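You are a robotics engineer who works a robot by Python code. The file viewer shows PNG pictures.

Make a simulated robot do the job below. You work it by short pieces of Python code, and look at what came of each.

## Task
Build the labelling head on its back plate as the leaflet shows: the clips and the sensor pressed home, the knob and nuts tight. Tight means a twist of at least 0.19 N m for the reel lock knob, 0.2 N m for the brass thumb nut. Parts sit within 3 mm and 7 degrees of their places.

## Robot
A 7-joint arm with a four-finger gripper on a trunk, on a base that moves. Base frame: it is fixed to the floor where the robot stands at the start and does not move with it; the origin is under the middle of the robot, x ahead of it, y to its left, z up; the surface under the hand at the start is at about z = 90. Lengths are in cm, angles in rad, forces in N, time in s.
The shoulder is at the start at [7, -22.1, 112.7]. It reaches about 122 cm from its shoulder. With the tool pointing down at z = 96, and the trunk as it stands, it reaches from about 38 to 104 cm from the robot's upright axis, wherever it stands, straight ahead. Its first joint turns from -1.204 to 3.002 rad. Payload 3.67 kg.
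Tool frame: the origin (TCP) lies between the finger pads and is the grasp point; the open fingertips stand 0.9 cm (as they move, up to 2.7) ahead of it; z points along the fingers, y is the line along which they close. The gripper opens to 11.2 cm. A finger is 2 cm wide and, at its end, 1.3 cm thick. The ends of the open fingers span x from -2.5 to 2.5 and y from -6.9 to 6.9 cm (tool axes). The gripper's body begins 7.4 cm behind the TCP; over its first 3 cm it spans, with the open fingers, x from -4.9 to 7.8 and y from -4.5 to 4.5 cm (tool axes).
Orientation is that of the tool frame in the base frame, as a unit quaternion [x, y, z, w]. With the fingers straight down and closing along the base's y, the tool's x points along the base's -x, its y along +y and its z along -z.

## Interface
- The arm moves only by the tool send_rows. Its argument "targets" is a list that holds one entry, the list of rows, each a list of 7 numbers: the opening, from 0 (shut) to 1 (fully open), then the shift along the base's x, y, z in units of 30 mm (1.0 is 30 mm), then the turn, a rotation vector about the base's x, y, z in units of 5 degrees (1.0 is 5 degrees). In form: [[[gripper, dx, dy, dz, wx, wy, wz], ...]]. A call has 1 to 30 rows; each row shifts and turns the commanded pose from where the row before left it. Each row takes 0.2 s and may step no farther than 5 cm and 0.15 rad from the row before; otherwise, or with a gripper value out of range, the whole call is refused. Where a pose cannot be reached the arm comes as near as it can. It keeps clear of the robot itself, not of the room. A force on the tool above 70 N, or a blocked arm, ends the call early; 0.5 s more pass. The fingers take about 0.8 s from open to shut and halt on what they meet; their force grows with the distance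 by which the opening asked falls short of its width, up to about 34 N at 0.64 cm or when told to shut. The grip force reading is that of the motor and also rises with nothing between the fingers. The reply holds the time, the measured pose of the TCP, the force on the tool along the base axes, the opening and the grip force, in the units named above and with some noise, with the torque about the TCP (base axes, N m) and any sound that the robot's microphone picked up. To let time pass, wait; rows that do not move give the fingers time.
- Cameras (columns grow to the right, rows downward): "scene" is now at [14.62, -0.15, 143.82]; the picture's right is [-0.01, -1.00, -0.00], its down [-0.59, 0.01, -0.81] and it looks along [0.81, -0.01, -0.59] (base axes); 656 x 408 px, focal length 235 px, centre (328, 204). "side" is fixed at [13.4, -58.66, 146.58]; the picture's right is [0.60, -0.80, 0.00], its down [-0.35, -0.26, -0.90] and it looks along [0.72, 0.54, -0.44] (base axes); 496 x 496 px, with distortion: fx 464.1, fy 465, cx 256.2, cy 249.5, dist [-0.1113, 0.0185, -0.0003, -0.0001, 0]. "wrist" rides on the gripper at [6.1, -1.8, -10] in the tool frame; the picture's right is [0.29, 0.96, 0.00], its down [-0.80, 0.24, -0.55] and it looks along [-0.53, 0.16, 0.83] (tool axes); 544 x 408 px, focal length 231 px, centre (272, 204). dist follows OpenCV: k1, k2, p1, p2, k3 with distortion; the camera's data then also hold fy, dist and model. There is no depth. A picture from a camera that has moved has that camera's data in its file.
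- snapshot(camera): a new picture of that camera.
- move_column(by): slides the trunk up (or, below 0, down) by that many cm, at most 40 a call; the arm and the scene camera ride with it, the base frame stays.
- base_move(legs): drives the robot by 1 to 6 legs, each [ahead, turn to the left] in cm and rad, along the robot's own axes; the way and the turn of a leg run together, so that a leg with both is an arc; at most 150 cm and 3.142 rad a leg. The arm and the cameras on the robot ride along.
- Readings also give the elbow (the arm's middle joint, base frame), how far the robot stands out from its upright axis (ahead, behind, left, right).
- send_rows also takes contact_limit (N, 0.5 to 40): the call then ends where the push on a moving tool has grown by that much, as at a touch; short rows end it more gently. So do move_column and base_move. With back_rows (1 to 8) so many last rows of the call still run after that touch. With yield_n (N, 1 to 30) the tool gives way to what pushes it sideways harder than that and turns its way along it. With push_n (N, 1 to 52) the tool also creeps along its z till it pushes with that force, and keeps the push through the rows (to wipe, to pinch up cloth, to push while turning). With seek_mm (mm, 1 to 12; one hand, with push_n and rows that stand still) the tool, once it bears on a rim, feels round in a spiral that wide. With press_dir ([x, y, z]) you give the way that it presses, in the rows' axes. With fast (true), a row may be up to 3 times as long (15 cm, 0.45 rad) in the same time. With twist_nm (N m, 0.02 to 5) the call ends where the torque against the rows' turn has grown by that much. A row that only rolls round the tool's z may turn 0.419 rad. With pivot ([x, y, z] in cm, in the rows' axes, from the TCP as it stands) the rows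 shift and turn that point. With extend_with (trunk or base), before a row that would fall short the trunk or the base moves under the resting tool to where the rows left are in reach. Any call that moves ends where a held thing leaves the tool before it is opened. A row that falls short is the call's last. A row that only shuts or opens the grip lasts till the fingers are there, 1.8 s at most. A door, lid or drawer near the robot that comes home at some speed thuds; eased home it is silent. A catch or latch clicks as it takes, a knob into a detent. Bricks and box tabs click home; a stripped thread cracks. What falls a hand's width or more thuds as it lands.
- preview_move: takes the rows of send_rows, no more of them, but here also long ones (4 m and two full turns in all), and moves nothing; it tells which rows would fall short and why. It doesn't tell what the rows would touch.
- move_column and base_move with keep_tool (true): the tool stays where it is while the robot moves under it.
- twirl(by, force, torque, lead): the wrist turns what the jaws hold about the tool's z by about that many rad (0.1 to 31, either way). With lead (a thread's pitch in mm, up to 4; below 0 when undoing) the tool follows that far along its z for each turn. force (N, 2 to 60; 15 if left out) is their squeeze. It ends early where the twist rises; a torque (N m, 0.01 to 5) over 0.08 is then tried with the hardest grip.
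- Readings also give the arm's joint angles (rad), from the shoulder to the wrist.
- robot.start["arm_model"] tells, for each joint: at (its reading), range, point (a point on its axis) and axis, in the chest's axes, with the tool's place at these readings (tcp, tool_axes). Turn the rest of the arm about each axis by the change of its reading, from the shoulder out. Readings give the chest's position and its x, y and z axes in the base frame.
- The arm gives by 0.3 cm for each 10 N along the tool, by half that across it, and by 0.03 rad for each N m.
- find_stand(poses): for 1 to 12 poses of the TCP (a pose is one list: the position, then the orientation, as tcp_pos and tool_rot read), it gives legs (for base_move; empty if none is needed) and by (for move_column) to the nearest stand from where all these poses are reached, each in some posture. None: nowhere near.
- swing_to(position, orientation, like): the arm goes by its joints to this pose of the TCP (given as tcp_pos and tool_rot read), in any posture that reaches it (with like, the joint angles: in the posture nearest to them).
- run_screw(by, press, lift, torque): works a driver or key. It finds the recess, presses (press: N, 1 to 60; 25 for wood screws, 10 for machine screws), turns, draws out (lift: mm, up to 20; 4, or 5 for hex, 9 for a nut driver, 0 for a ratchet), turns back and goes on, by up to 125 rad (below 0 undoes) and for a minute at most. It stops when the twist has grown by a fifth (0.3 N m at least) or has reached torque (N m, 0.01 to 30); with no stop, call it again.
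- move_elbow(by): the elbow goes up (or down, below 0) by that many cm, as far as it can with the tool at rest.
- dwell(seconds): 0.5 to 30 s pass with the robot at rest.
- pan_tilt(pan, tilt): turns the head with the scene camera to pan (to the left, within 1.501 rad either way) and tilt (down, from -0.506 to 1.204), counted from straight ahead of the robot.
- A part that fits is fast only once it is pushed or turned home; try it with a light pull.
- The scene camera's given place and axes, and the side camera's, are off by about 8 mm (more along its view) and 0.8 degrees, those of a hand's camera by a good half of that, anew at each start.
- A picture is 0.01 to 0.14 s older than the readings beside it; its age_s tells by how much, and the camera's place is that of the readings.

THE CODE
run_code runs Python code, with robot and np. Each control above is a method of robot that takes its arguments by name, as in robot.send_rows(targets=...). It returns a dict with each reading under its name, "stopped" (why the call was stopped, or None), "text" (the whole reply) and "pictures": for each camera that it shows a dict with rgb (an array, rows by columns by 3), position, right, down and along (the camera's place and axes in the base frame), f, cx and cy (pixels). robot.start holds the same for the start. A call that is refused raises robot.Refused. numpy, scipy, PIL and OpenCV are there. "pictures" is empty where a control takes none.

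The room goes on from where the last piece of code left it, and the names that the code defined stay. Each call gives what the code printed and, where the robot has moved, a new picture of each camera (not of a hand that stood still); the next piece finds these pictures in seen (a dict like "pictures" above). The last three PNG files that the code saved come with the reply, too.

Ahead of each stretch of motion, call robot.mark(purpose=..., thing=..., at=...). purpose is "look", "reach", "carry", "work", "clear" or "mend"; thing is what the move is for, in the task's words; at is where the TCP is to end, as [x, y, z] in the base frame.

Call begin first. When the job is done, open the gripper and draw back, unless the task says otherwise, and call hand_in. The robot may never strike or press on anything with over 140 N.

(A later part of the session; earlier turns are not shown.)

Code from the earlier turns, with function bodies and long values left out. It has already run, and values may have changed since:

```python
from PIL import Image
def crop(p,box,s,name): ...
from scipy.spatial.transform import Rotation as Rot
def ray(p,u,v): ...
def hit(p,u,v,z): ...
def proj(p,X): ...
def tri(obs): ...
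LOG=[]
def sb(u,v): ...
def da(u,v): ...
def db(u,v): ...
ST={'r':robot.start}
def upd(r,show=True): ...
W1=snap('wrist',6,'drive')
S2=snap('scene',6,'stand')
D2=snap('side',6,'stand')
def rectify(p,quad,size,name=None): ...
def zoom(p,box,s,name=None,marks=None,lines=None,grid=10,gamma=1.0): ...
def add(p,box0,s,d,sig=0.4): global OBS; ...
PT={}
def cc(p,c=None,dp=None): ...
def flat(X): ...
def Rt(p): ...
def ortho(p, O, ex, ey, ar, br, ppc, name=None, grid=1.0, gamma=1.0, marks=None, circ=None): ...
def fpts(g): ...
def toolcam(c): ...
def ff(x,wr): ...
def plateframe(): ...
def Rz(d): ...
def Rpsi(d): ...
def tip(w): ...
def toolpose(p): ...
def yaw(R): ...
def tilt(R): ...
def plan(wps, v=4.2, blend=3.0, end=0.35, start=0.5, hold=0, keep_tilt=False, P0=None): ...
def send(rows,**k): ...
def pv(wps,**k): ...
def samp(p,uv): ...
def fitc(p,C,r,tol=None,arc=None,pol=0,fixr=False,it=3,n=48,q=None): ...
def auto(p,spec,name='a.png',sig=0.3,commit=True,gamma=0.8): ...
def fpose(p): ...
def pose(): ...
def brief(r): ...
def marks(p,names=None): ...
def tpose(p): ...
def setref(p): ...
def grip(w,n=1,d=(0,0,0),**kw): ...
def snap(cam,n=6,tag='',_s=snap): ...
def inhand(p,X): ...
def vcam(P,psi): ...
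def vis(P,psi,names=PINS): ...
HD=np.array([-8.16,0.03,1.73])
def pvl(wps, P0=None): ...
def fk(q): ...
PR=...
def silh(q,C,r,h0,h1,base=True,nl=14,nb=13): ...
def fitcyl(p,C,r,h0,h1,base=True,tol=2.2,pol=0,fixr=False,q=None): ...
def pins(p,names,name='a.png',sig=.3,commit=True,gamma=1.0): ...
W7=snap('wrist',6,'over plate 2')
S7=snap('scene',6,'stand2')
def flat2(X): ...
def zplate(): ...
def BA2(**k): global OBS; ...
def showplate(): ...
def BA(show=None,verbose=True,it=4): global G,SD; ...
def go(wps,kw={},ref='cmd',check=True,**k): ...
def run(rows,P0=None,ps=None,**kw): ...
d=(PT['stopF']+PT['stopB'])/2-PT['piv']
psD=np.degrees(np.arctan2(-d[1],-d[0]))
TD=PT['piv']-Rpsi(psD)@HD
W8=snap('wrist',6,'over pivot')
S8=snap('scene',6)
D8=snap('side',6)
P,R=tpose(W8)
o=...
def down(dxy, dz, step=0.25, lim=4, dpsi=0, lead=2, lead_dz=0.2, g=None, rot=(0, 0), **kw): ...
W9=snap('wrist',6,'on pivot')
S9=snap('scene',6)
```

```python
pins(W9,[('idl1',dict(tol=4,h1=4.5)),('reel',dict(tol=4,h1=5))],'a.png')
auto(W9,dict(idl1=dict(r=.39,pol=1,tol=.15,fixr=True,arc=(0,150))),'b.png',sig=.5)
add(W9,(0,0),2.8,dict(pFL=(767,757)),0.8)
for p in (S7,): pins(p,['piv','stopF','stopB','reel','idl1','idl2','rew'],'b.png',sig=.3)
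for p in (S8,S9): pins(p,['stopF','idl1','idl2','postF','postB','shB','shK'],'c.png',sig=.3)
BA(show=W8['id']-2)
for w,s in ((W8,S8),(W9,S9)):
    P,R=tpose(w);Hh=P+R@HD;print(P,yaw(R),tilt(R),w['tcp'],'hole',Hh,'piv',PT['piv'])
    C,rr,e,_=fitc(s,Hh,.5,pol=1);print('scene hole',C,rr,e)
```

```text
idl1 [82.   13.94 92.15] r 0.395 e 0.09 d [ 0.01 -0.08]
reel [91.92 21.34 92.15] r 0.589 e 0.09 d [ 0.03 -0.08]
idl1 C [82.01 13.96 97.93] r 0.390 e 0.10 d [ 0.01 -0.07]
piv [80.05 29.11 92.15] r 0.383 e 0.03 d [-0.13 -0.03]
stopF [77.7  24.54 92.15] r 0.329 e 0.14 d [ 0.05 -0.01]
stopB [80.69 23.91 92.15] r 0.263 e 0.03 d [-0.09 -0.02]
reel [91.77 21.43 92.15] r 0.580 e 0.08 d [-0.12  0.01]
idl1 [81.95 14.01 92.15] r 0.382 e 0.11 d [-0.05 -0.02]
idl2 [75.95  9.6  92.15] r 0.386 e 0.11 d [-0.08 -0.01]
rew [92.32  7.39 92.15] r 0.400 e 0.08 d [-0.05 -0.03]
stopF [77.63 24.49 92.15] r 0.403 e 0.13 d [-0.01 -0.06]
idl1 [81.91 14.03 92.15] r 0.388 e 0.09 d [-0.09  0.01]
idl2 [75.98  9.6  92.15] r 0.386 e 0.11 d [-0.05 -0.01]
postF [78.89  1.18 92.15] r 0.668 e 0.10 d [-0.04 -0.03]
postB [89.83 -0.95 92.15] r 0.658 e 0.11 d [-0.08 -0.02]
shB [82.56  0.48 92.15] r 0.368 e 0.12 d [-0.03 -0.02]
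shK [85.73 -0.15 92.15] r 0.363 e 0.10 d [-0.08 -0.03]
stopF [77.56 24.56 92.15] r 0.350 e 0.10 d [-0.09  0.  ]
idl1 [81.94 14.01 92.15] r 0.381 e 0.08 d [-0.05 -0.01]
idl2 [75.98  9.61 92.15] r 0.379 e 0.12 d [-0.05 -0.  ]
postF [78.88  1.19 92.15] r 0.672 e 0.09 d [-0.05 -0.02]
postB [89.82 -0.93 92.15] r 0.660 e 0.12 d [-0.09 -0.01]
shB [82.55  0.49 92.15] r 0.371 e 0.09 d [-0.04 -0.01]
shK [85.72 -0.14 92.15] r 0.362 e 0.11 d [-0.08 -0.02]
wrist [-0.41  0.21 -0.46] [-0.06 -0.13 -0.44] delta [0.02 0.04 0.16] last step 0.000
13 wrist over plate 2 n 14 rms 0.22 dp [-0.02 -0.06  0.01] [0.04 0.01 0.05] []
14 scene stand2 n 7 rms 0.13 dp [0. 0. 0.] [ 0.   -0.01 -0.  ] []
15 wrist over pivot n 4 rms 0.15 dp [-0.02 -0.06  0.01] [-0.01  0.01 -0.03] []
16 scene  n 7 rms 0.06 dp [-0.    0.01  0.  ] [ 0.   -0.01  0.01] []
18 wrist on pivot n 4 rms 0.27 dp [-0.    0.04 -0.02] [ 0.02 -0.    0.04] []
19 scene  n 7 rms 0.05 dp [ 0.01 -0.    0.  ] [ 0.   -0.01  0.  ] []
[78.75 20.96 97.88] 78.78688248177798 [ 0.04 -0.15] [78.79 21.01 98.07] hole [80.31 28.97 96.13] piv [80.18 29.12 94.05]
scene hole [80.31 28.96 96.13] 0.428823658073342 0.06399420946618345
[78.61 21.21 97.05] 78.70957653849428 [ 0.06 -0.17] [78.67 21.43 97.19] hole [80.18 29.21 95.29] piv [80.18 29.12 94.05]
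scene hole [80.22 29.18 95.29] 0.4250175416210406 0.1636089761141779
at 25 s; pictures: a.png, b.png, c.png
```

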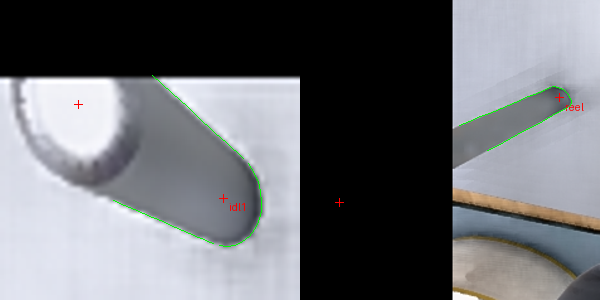

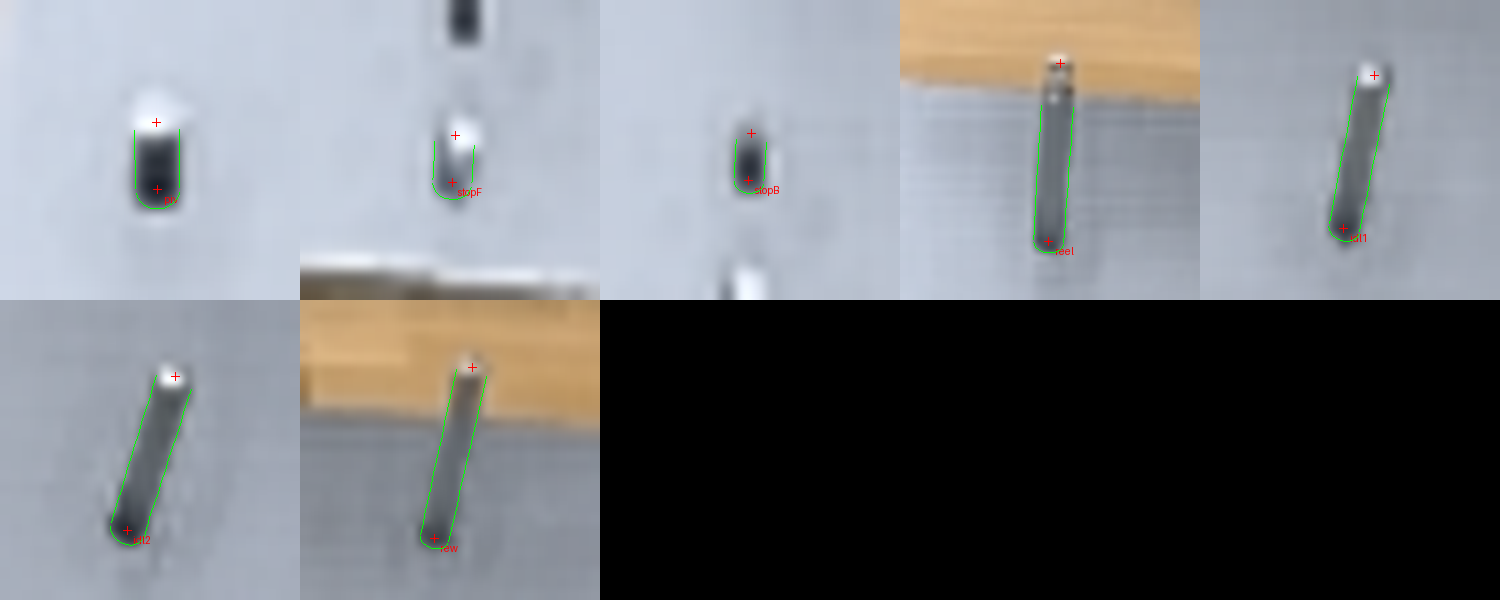

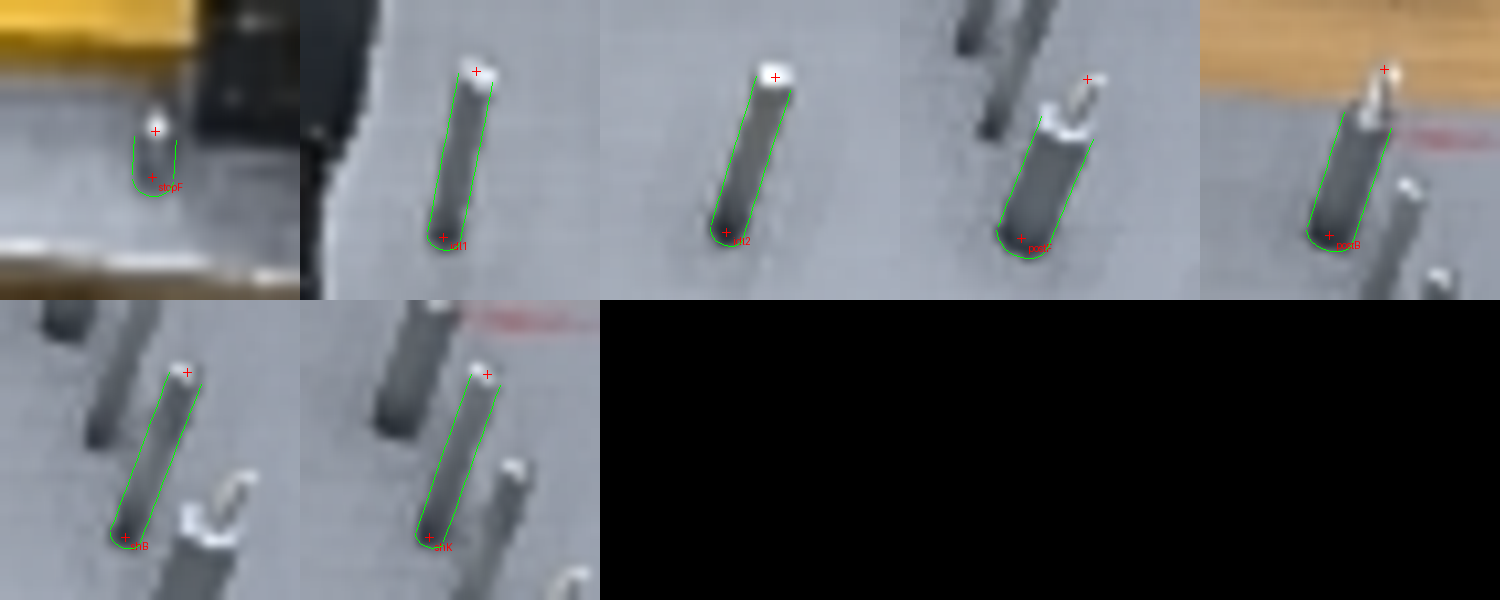

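```python
r=down((-0.02,-0.09),1.95,step=0.2,lead=2,lead_dz=-0.04,dpsi=0.1)
W10=snap('wrist',6,'on pivot'); 
S10=snap('scene',6);zoom(S10,(300,230,400,310),12,'b.png')
```

```text
t26.1 P [78.63 21.14 96.82] psi 78.56 tilt [0.18 0.04] F [-0.3, -0.6, -1.4] T [-0.02, 0.02, -0.01] w 2.4 gf 33.6 j7 -1.32 | stop: stopped in row 5: the force on the tool changed by as much as was asked; the commanded pose now lies on the row's line, as far along as the tool got ["stopped in row 5: the force on the tool changed by as much as was asked; the commanded pose now lies on the row's line, as far along as the tool got"]
at 26 s; pictures: scene, wrist, side, b.png
```

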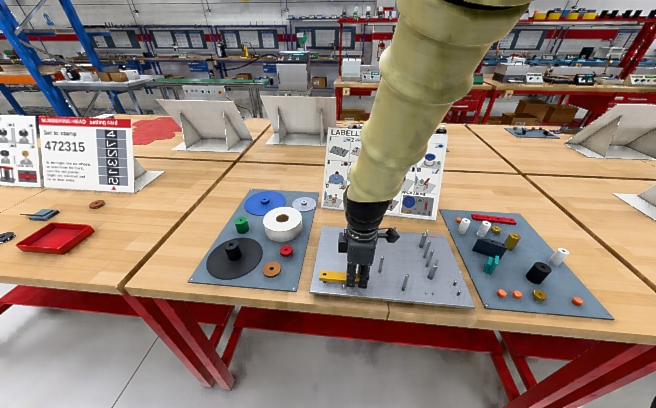

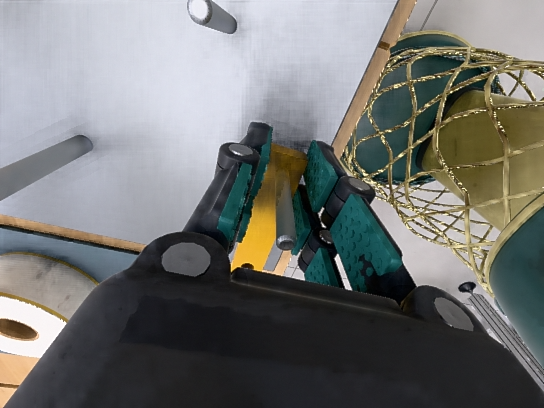

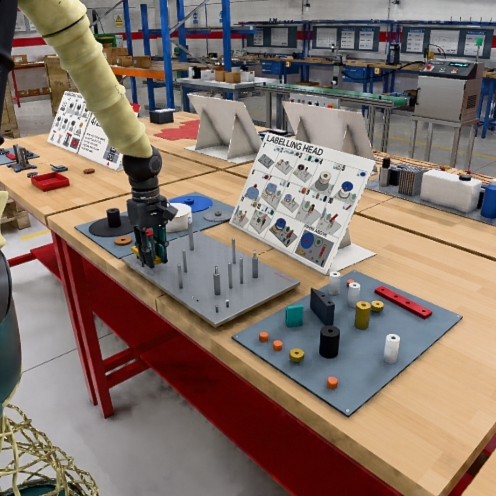

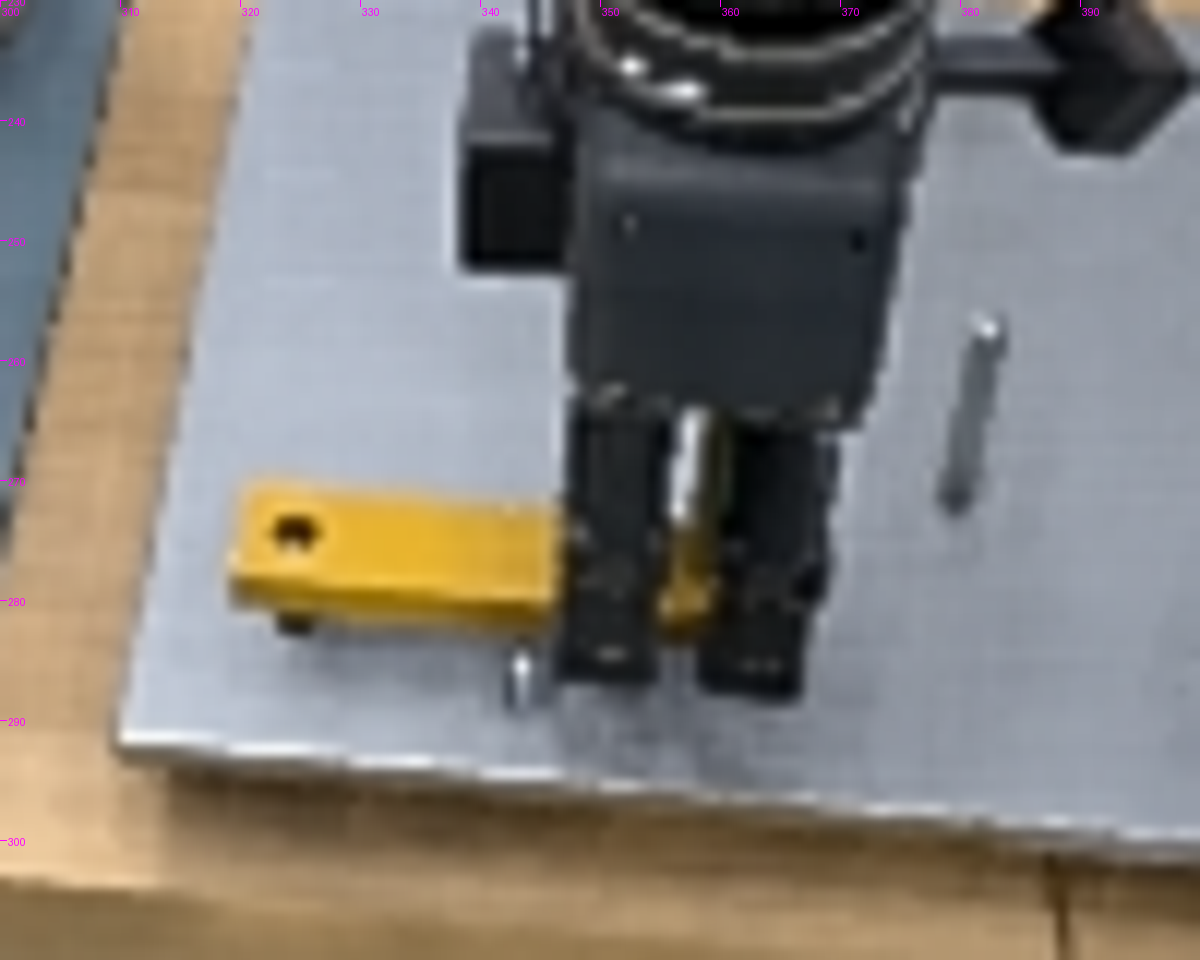

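```python
for p in LOG:
    if p['cam']=='wrist' and p['id']>=4: p['sp']=(0.1,0.0015)
def snap(cam,n=6,tag='',_s=snap):
    q=_s(cam,n,tag); q['sp']=(0.1,0.0015); return q
pins(W10,[('idl1',dict(tol=4,h1=4.5)),('reel',dict(tol=4,h1=5))],'a.png')
auto(W10,dict(idl1=dict(r=.39,pol=1,tol=.15,fixr=True,arc=(0,170))),'b.png',sig=.5)
pins(S10,['stopF','idl1','idl2','postF','postB','shB','shK'],'c.png',sig=.3)
print(S9['position'],S10['position'],S9['along'],S10['along'])
D10=snap('side',6)
for p in (D2,D8,D10): pins(p,['idl2','postF','postB','reel'],'c.png',commit=False)
BA(show=W8['id'])
for w,s in ((W9,S9),(W10,S10)):
    P,R=tpose(w);Hh=P+R@HD;print(P,yaw(R),tilt(R),w['tcp'],'hole',Hh,'piv',PT['piv'],'stop mid',inhand(w,(PT['stopF']+PT['stopB'])/2))
    C,rr,e,_=fitc(s,Hh,.5,pol=1);print('scene hole',C,rr,e)
im=Image.new('RGB',(1600,1000));im.paste(zoom(W9,(215,130,315,280),6.5),(0,0));im.paste(zoom(W10,(215,130,315,280),6.5),(700,0));im.save('a.png')
```

```text
code25:5: RuntimeWarning: invalid value encountered in arccos
  a=np.arctan2(*(q['position']-C)[1::-1]); d=np.linalg.norm((q['position']-C)[:2]); b=np.arccos(min(r/d,.99))
idl1 [82.05 14.05 92.15] r 0.393 e 0.10 d [0.05 0.04]
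reel [91.86 21.38 92.15] r 0.585 e 0.07 d [-0.04 -0.02]
idl1 C [82.04 14.06 97.93] r 0.390 e 0.08 d [0.03 0.05]
stopF [77.63 24.79 92.15] r 0.154 e 0.09 d [-0.04  0.25]
idl1 [81.96 14.   92.15] r 0.387 e 0.10 d [-0.04 -0.01]
idl2 [76.02  9.58 92.15] r 0.377 e 0.13 d [-0.03 -0.01]
postF [78.92  1.19 92.15] r 0.678 e 0.07 d [-0.02 -0.01]
postB [89.89 -0.97 92.15] r 0.666 e 0.10 d [-0.03 -0.03]
shB [82.58  0.46 92.15] r 0.355 e 0.12 d [-0.03 -0.03]
shK [85.7  -0.14 92.15] r 0.338 e 0.10 d [-0.11 -0.01]
[ 41.66  31.86 143.94] [ 41.67  31.88 143.93] [ 0.81 -0.06 -0.59] [ 0.81 -0.06 -0.59]
idl2 [75.99  9.58 92.15] r 0.393 e 0.10 d [-0.06 -0.02]
postF [78.84  1.15 92.15] r 0.663 e 0.11 d [-0.1  -0.04]
postB [89.75 -1.08 92.15] r 0.664 e 0.06 d [-0.16 -0.14]
reel [91.75 21.29 92.15] r 0.532 e 0.11 d [-0.15 -0.11]
idl2 [75.89  9.49 92.15] r 0.385 e 0.10 d [-0.15 -0.11]
postF [78.83  1.15 92.15] r 0.663 e 0.11 d [-0.12 -0.05]
postB [89.77 -1.07 92.15] r 0.664 e 0.06 d [-0.15 -0.13]
reel [91.73 21.28 92.15] r 0.530 e 0.11 d [-0.17 -0.12]
idl2 [75.91  9.51 92.15] r 0.395 e 0.12 d [-0.14 -0.09]
postF [78.86  1.17 92.15] r 0.665 e 0.11 d [-0.08 -0.02]
postB [89.76 -1.07 92.15] r 0.666 e 0.05 d [-0.15 -0.13]
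reel [91.74 21.28 92.15] r 0.536 e 0.10 d [-0.17 -0.12]
wrist [-0.42  0.21 -0.44] [-0.06 -0.13 -0.43] delta [0.02 0.04 0.15] last step 0.000
15 wrist over pivot n 4 rms 0.15 dp [-0.01 -0.05 -0.01] [-0.01  0.01 -0.03] []
16 scene  n 7 rms 0.07 dp [-0.    0.01  0.01] [ 0.   -0.    0.01] []
18 wrist on pivot n 4 rms 0.26 dp [ 0.01  0.05 -0.04] [ 0.01 -0.    0.03] []
19 scene  n 7 rms 0.04 dp [0. 0. 0.] [ 0.   -0.01 -0.  ] []
20 wrist on pivot n 3 rms 0.09 dp [-0.05 -0.03  0.09] [ 0.02 -0.    0.  ] []
21 scene  n 7 rms 0.25 dp [ 0.02 -0.01 -0.01] [-0.   -0.01  0.02] [('stopF_b', [0.9, -0.1])]
[78.63 21.22 97.03] 78.70768932106608 [ 0.06 -0.18] [78.67 21.43 97.19] hole [80.2  29.22 95.27] piv [80.19 29.15 94.02] stop mid [-3.11  0.    3.58]
scene hole [80.23 29.2  95.27] 0.4250924746496577 0.1634166245586488
[78.58 21.12 96.91] 78.56277434761249 [0.18 0.06] [78.71 21.21 96.99] hole [80.17 29.13 95.19] piv [80.19 29.15 94.02] stop mid [-3.2  -0.01  3.48]
scene hole [80.19 29.08 95.19] 0.4217326402135367 0.12243925257975427
at 26 s; pictures: b.png, c.png, a.png
```

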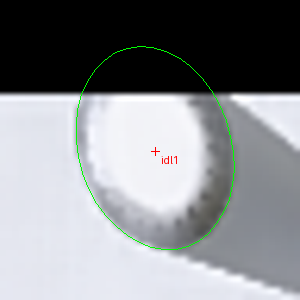

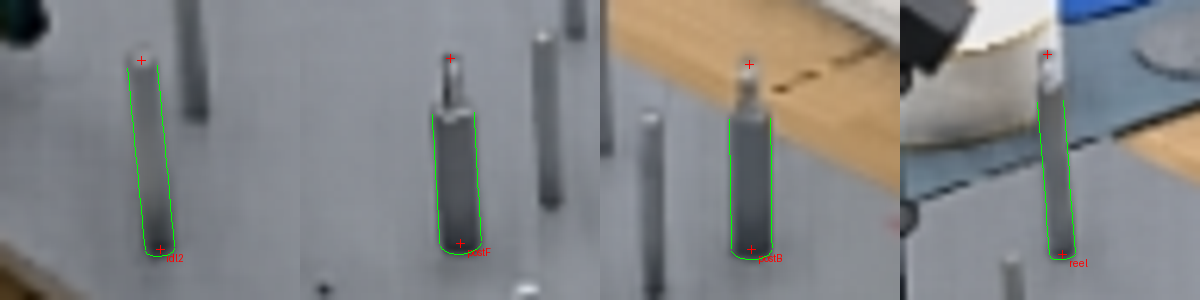

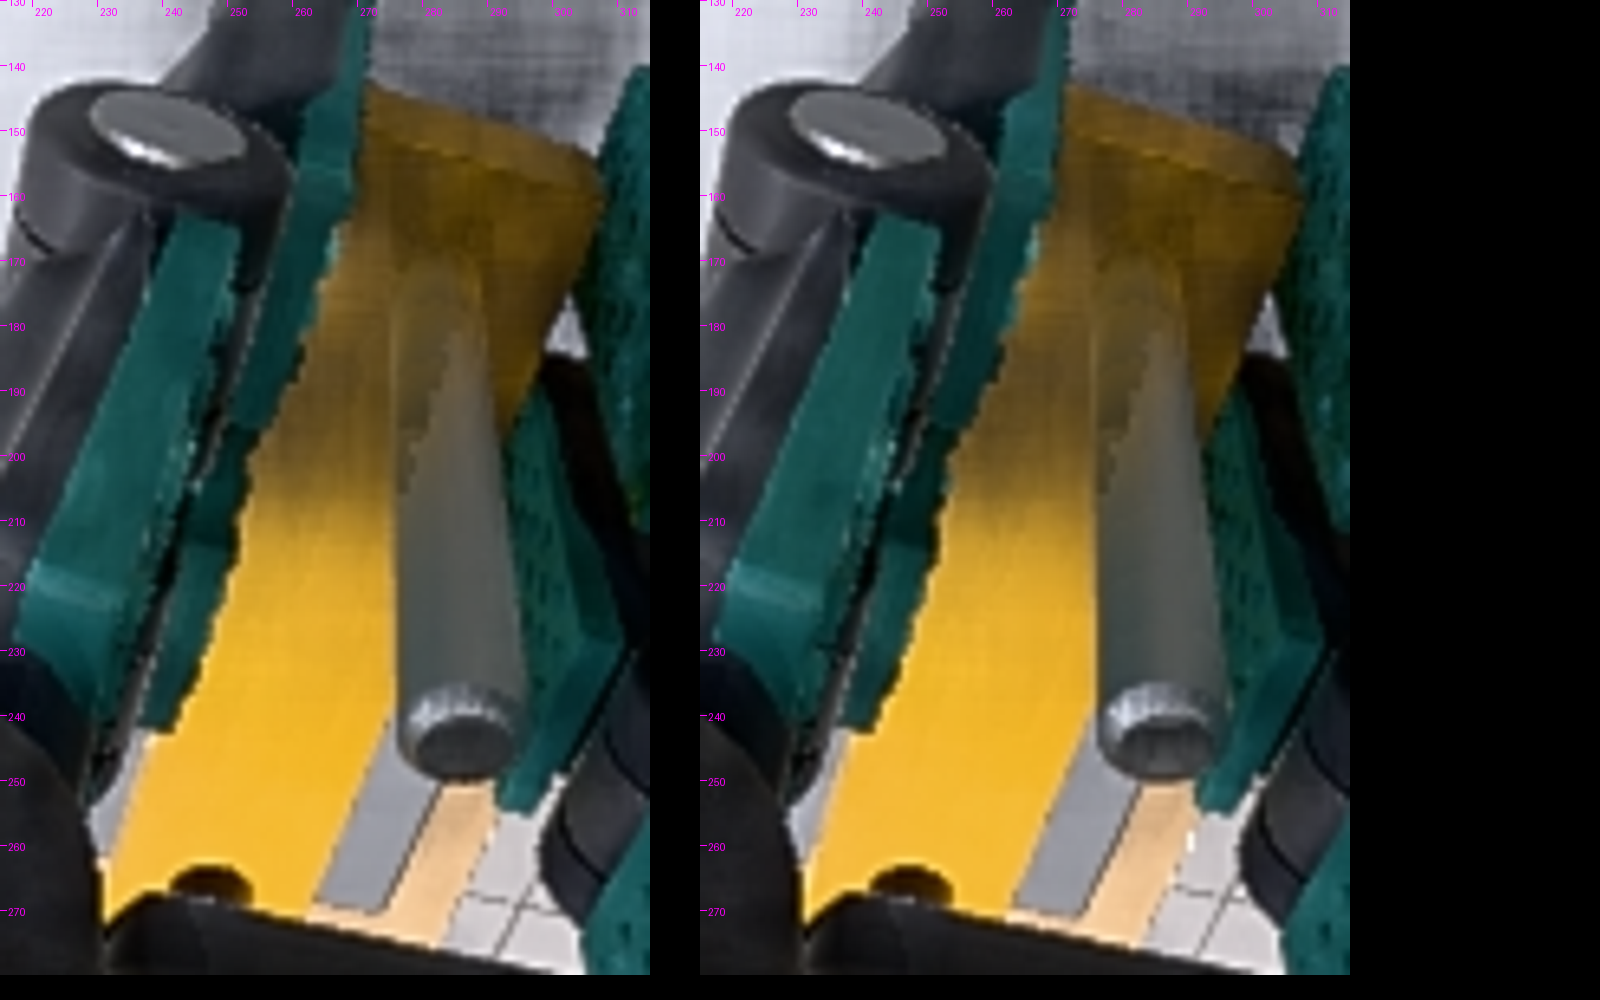

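```python
robot.mark(purpose='carry',thing='dancer arm',at=[78.6,21.1,95.2])
r=run([[0,0,0,-0.2/3,0,0,0]]*2+[[0,0,0,0,0,0,0]]*3,contact_limit=14)
```

```text
t27.2 P [78.63 21.12 96.84] psi 78.51 tilt [0.6  0.82] F [3.7, -1.8, 3.6] T [0.29, -0.17, -0.29] w 2.4 gf 33.6 j7 -1.32 | stop: None ['mean force: [3.4, -1.55, 3.96]']
   cmd [78.63 21.15 96.42] meas-cmd [-0.   -0.03  0.42]
at 27 s; pictures: scene, wrist, side
```

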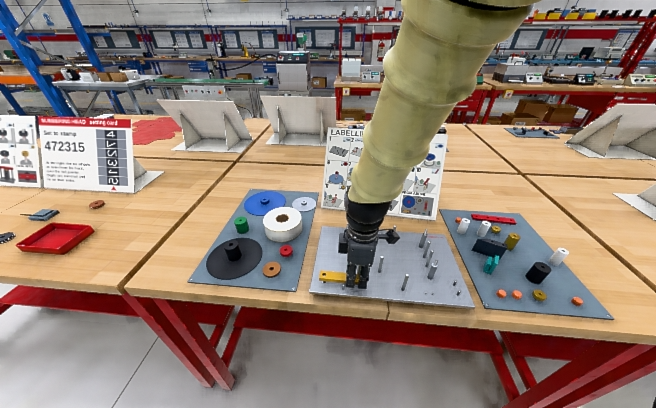

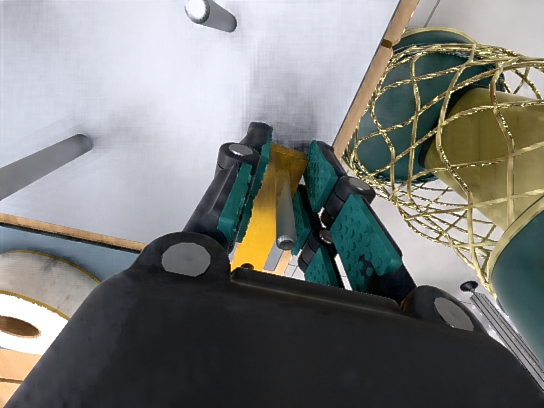

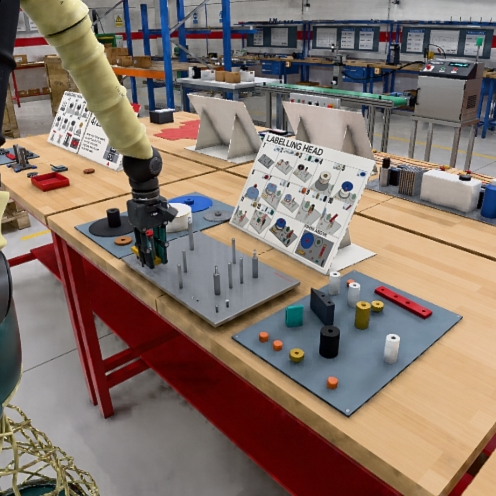

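```python
r=run([[0,0.05/3,-0.02/3,0,0,0,0]]*2+[[0,0,0,0,0,0,0]]*3,contact_limit=14)
```

```text
t28.4 P [78.57 21.16 96.57] psi 78.62 tilt [0.31 0.25] F [2.8, 0.1, -1.1] T [0.02, -0.12, -0.25] w 2.4 gf 33.7 j7 -1.32 | stop: None ['mean force: [3.33, -0.17, -0.97]']
   cmd [78.73 21.11 96.42] meas-cmd [-0.15  0.05  0.15]
at 28 s; pictures: scene, wrist, side
```

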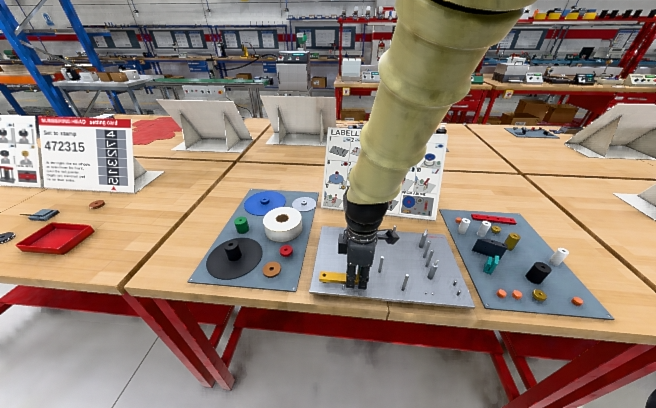

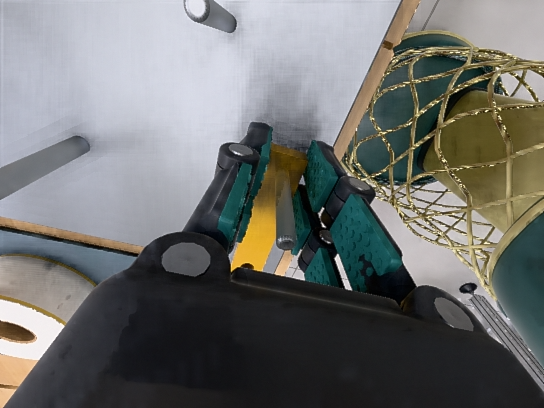

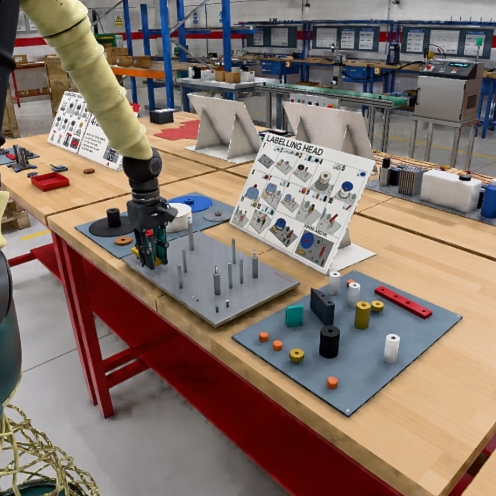

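```python
W11=snap('wrist',6,'in pivot');S11=snap('scene',6)
pins(W11,[('idl1',dict(tol=4,h1=4.5)),('reel',dict(tol=4,h1=5))],'a.png')
auto(W11,dict(idl1=dict(r=.39,pol=1,tol=.15,fixr=True,arc=(0,170))),'b.png',sig=.5)
pins(S11,['idl1','idl2','postF','postB','shB','shK'],'c.png',sig=.3)
BA(show=W11['id'])
for w,s in ((W10,S10),(W11,S11)):
    P,R=tpose(w);Hh=P+R@HD;print(P,yaw(R),tilt(R),w['tcp'],'hole',Hh,'piv',PT['piv'],'stop mid',inhand(w,(PT['stopF']+PT['stopB'])/2))
    C,rr,e,_=fitc(s,Hh,.5,pol=1);print('scene hole',C,rr,e)
zoom(S11,(300,230,400,310),12,'b.png')
im=Image.new('RGB',(1600,1000));im.paste(zoom(W10,(215,130,315,280),6.5),(0,0));im.paste(zoom(W11,(215,130,315,280),6.5),(700,0));im.save('a.png')
```

```text
idl1 [81.99 14.04 92.12] r 0.392 e 0.07 d [-0.02  0.01]
reel [91.91 21.43 92.12] r 0.589 e 0.09 d [-0.    0.01]
idl1 C [82.01 14.04 97.9 ] r 0.390 e 0.11 d [-0.01  0.01]
idl1 [81.99 14.04 92.12] r 0.378 e 0.10 d [-0.02  0.01]
idl2 [76.05  9.61 92.12] r 0.372 e 0.13 d [-0.01 -0.  ]
postF [78.96  1.2  92.12] r 0.683 e 0.07 d [ 0.01 -0.  ]
postB [89.9  -0.91 92.12] r 0.661 e 0.12 d [-0.03  0.02]
shB [82.61  0.51 92.12] r 0.366 e 0.11 d [-0.01  0.01]
shK [85.79 -0.14 92.12] r 0.357 e 0.10 d [-0.03 -0.01]
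wrist [-0.41  0.21 -0.45] [-0.07 -0.13 -0.44] delta [0.02 0.04 0.15] last step 0.000
23 wrist in pivot n 3 rms 0.09 dp [ 0.01 -0.01 -0.02] [ 0.   -0.02  0.01] []
24 scene  n 6 rms 0.04 dp [0. 0. 0.] [ 0. -0.  0.] []
[78.57 21.12 96.91] 78.56046367389972 [0.18 0.06] [78.71 21.21 96.99] hole [80.17 29.13 95.19] piv [80.19 29.15 94.02] stop mid [-3.2  -0.01  3.47]
scene hole [80.19 29.08 95.19] 0.4217694615515435 0.12241624057703762
[78.59 21.15 96.55] 78.62896073235584 [0.33 0.25] [78.67 21.28 96.61] hole [80.18 29.16 94.86] piv [80.19 29.15 94.02] stop mid [-3.16 -0.    3.13]
scene hole [80.17 29.15 94.86] 0.4212920692041937 0.05990727029116602
at 28 s; pictures: c.png, b.png, a.png
```

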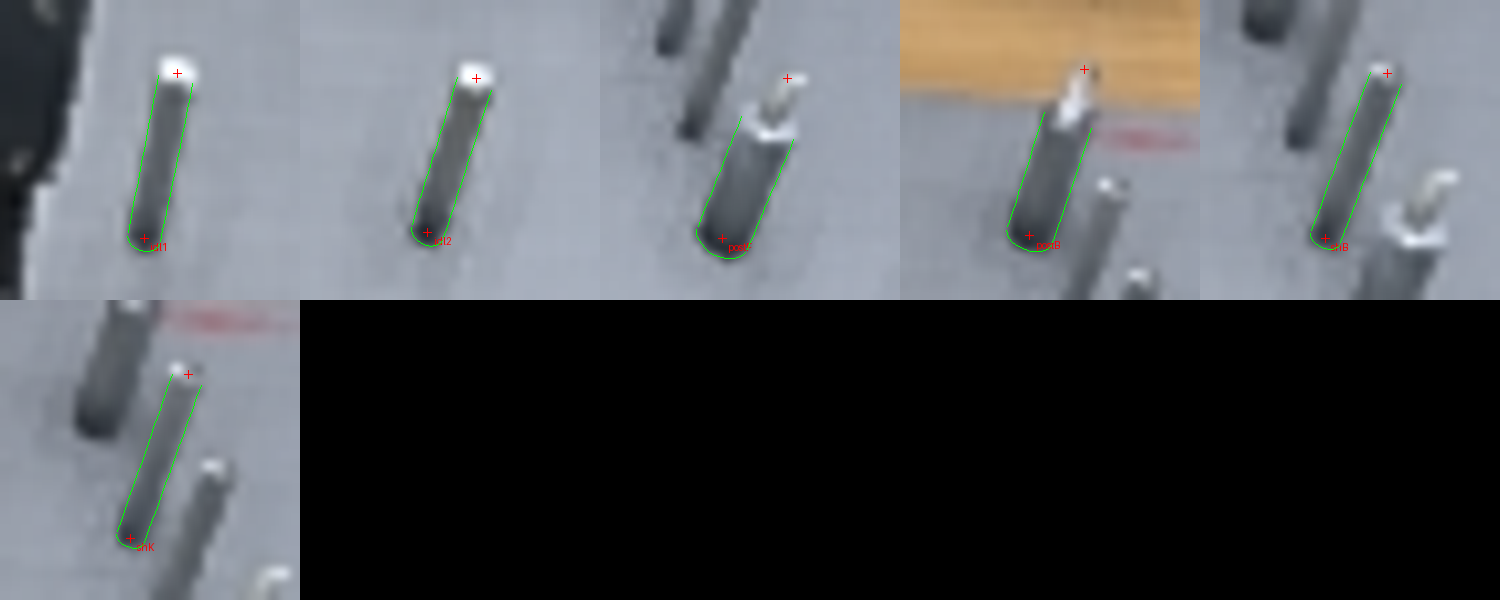

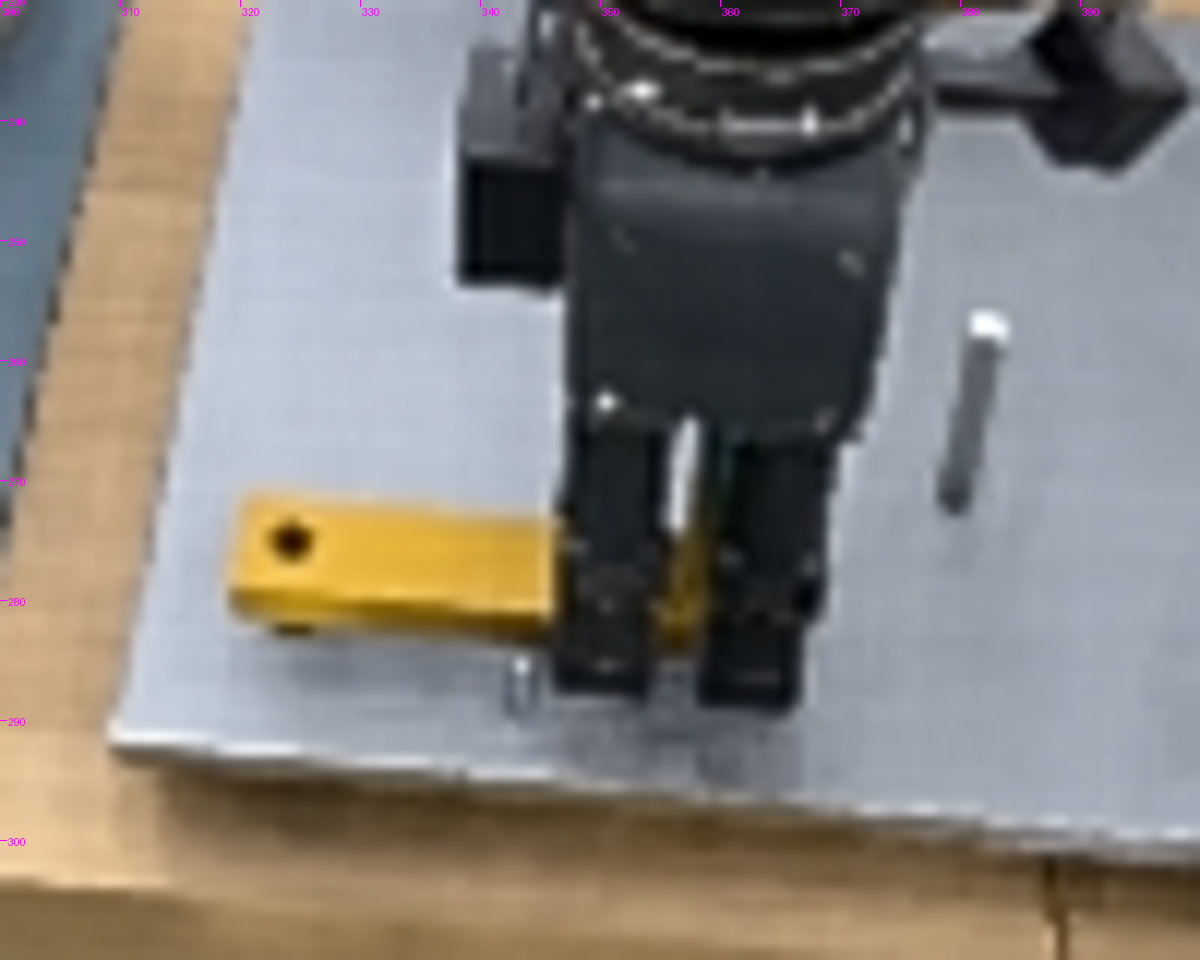

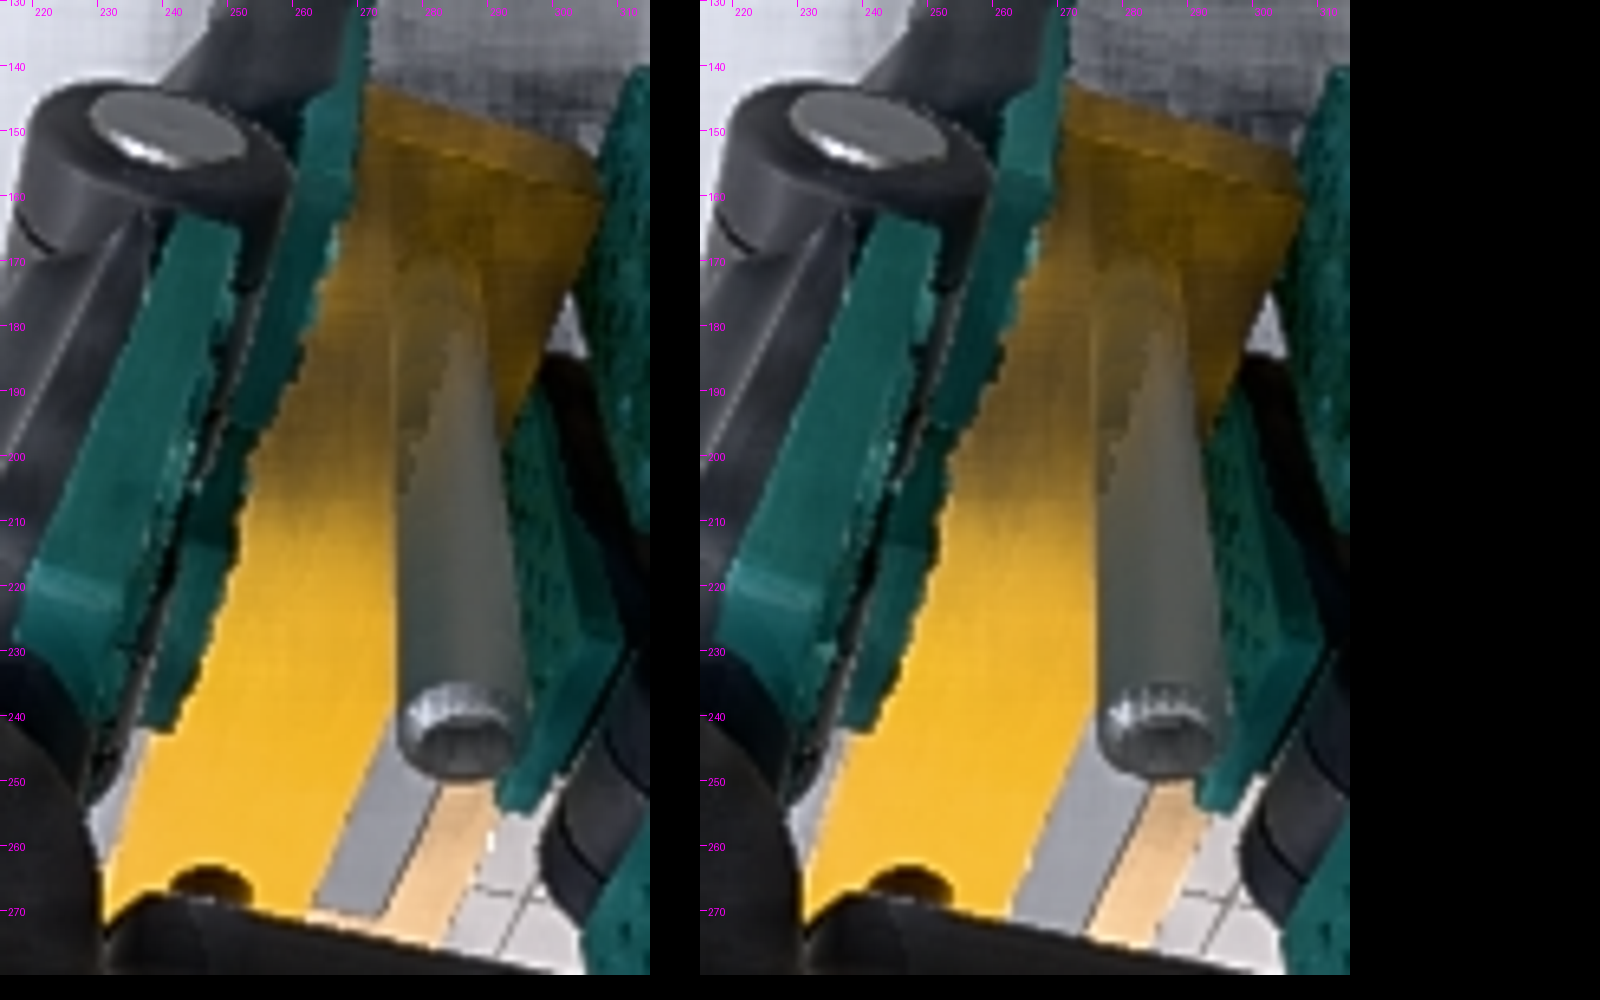

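```python
r=down((0.05,0.0),1.55,step=0.22,lead=1,lead_dz=0.1,dpsi=-0.3,lim=8)
S12=snap('scene',6);zoom(S12,(300,230,400,310),12,'b.png')
```

```text
t30.3 P [78.69 21.05 95.11] psi 79.04 tilt [0.2  0.24] F [-1.3, 0.5, 1.2] T [-0.02, 0.06, 0.13] w 2.4 gf 34.2 j7 -1.32 | stop: None []
   cmd [78.78 21.11 94.87] meas-cmd [-0.09 -0.06  0.24]
at 30 s; pictures: scene, wrist, side, b.png
```

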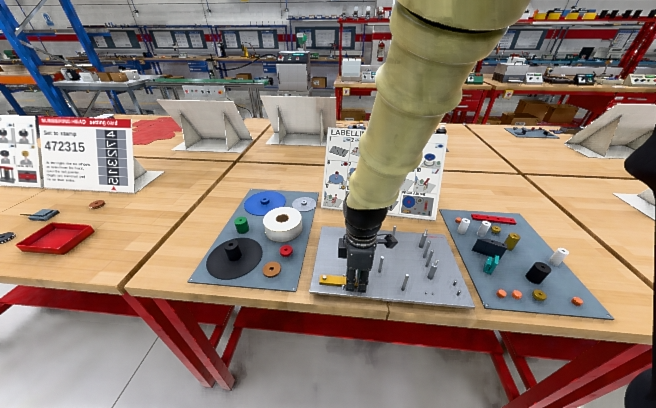

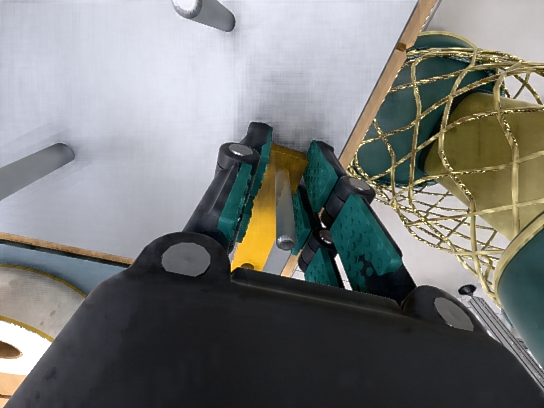

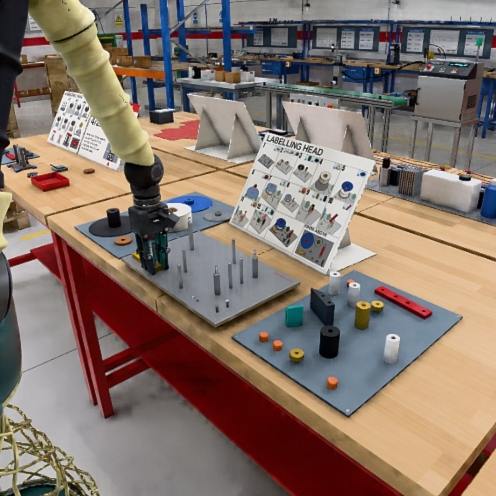

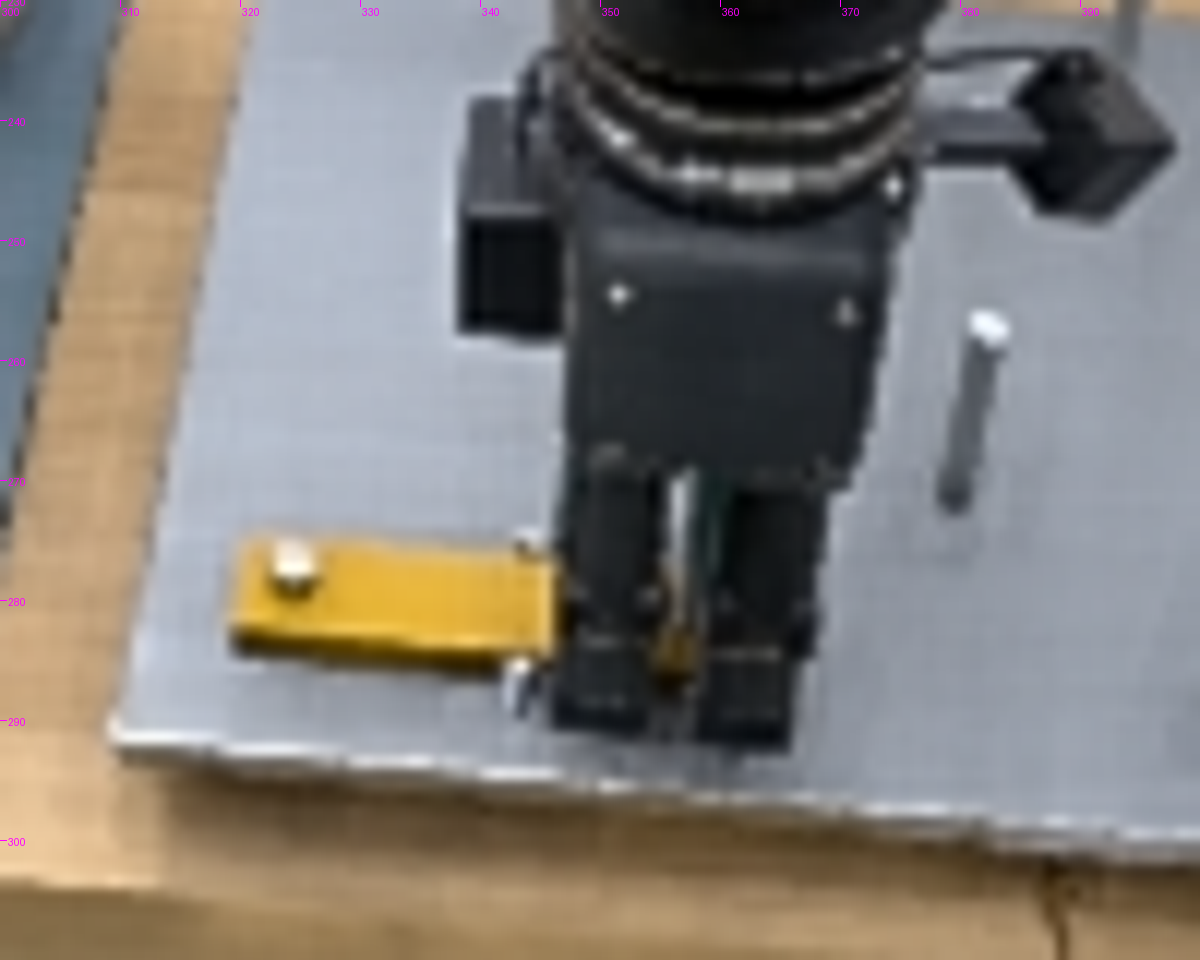

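```python
print(ST['r']['joint angles'],ST['r']['elbow'])
for n in 'grey blue roll green hub knob washer mLFL mLFR'.split(): print(n,PT[n],SD[n])
def lv(n,z): return np.r_[PT[n][:2],z]
for p in (S2,W1):
    auto(p,dict(greyD=dict(C=lv('grey',90.6),r=4.3,tol=.8),blueD=dict(C=lv('blue',90.6),r=7,tol=.8),hubD=dict(C=lv('hub',90.6),r=7,tol=.8),roll=dict(r=5.2,tol=.8),rollH=dict(C=PT['roll'],r=1.7,tol=.4),washer=dict(r=2.2,tol=.4),knob=dict(r=1.6,tol=.4),green=dict(r=1.8,tol=.4),hub=dict(r=1.5,tol=.4),grey=dict(r=1.0,tol=.3)),'a.png' if p is S2 else 'b.png',commit=False)
```

```text
[2.773, -0.178, 0.241, 2.304, 0.182, -0.438, -1.321] [54.73, 19.0, 159.28]
grey [117.24  34.27  91.5 ] [0.17 0.13 0.21]
blue [119.71  49.53  91.96] [0.36 0.24 0.28]
roll [103.42  41.11  95.23] [0.11 0.12 0.17]
green [104.38  55.01  94.71] [0.15 0.15 0.22]
hub [92.38 54.95 95.72] [0.12 0.14 0.2 ]
knob [92.36 39.71 92.08] [0.11 0.14 0.18]
washer [86.49 43.48 91.12] [0.09 0.12 0.16]
mLFL [85.39 65.15 90.23] [0.12 0.16 0.15]
mLFR [80.19 37.2  90.22] [0.13 0.12 0.16]
greyD C [117.22  34.18  90.6 ] r 4.673 e 0.11 d 
blueD C [119.73  49.53  90.6 ] r 7.861 e 0.14 d 
hubD C [92.24 54.88 90.6 ] r 8.049 e 0.14 d 
roll C [103.44  41.13  95.23] r 6.274 e 0.19 d [0.02 0.02]
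rollH C [103.37  41.13  95.23] r 2.004 e 0.05 d 
washer C [86.46 43.49 91.12] r 2.461 e 0.06 d [-0.03  0.01]
knob C [92.28 39.71 92.08] r 1.817 e 0.04 d [-0.08  0.  ]
green C [104.25  54.9   94.71] r 1.932 e 0.10 d [-0.13 -0.12]
hub C [92.34 54.89 95.72] r 1.906 e 0.10 d [-0.04 -0.06]
grey C [117.04  34.24  91.5 ] r 0.808 e 0.03 d [-0.2  -0.03]
greyD C [117.18  34.24  90.6 ] r 4.681 e 0.01 d 
blueD C [120.01  48.93  90.6 ] r 7.310 e 0.37 d 
hubD C [92.3  55.01 90.6 ] r 8.106 e 0.19 d 
roll C [103.49  41.25  95.23] r 6.198 e 0.06 d [0.08 0.14]
rollH C [103.5   41.19  95.23] r 2.061 e 0.25 d 
washer C [86.49 43.53 91.12] r 2.479 e 0.09 d [-0.01  0.05]
knob C [92.34 39.77 92.08] r 1.879 e 0.00 d [-0.03  0.06]
green C [104.35  55.05  94.71] r 1.991 e 0.14 d [-0.03  0.04]
hub C [92.33 54.94 95.72] r 1.856 e 0.07 d [-0.05 -0.01]
grey C [117.19  34.26  91.5 ] r 1.035 e 0.06 d [-0.05 -0.01]
at 30 s; pictures: a.png, b.png
```

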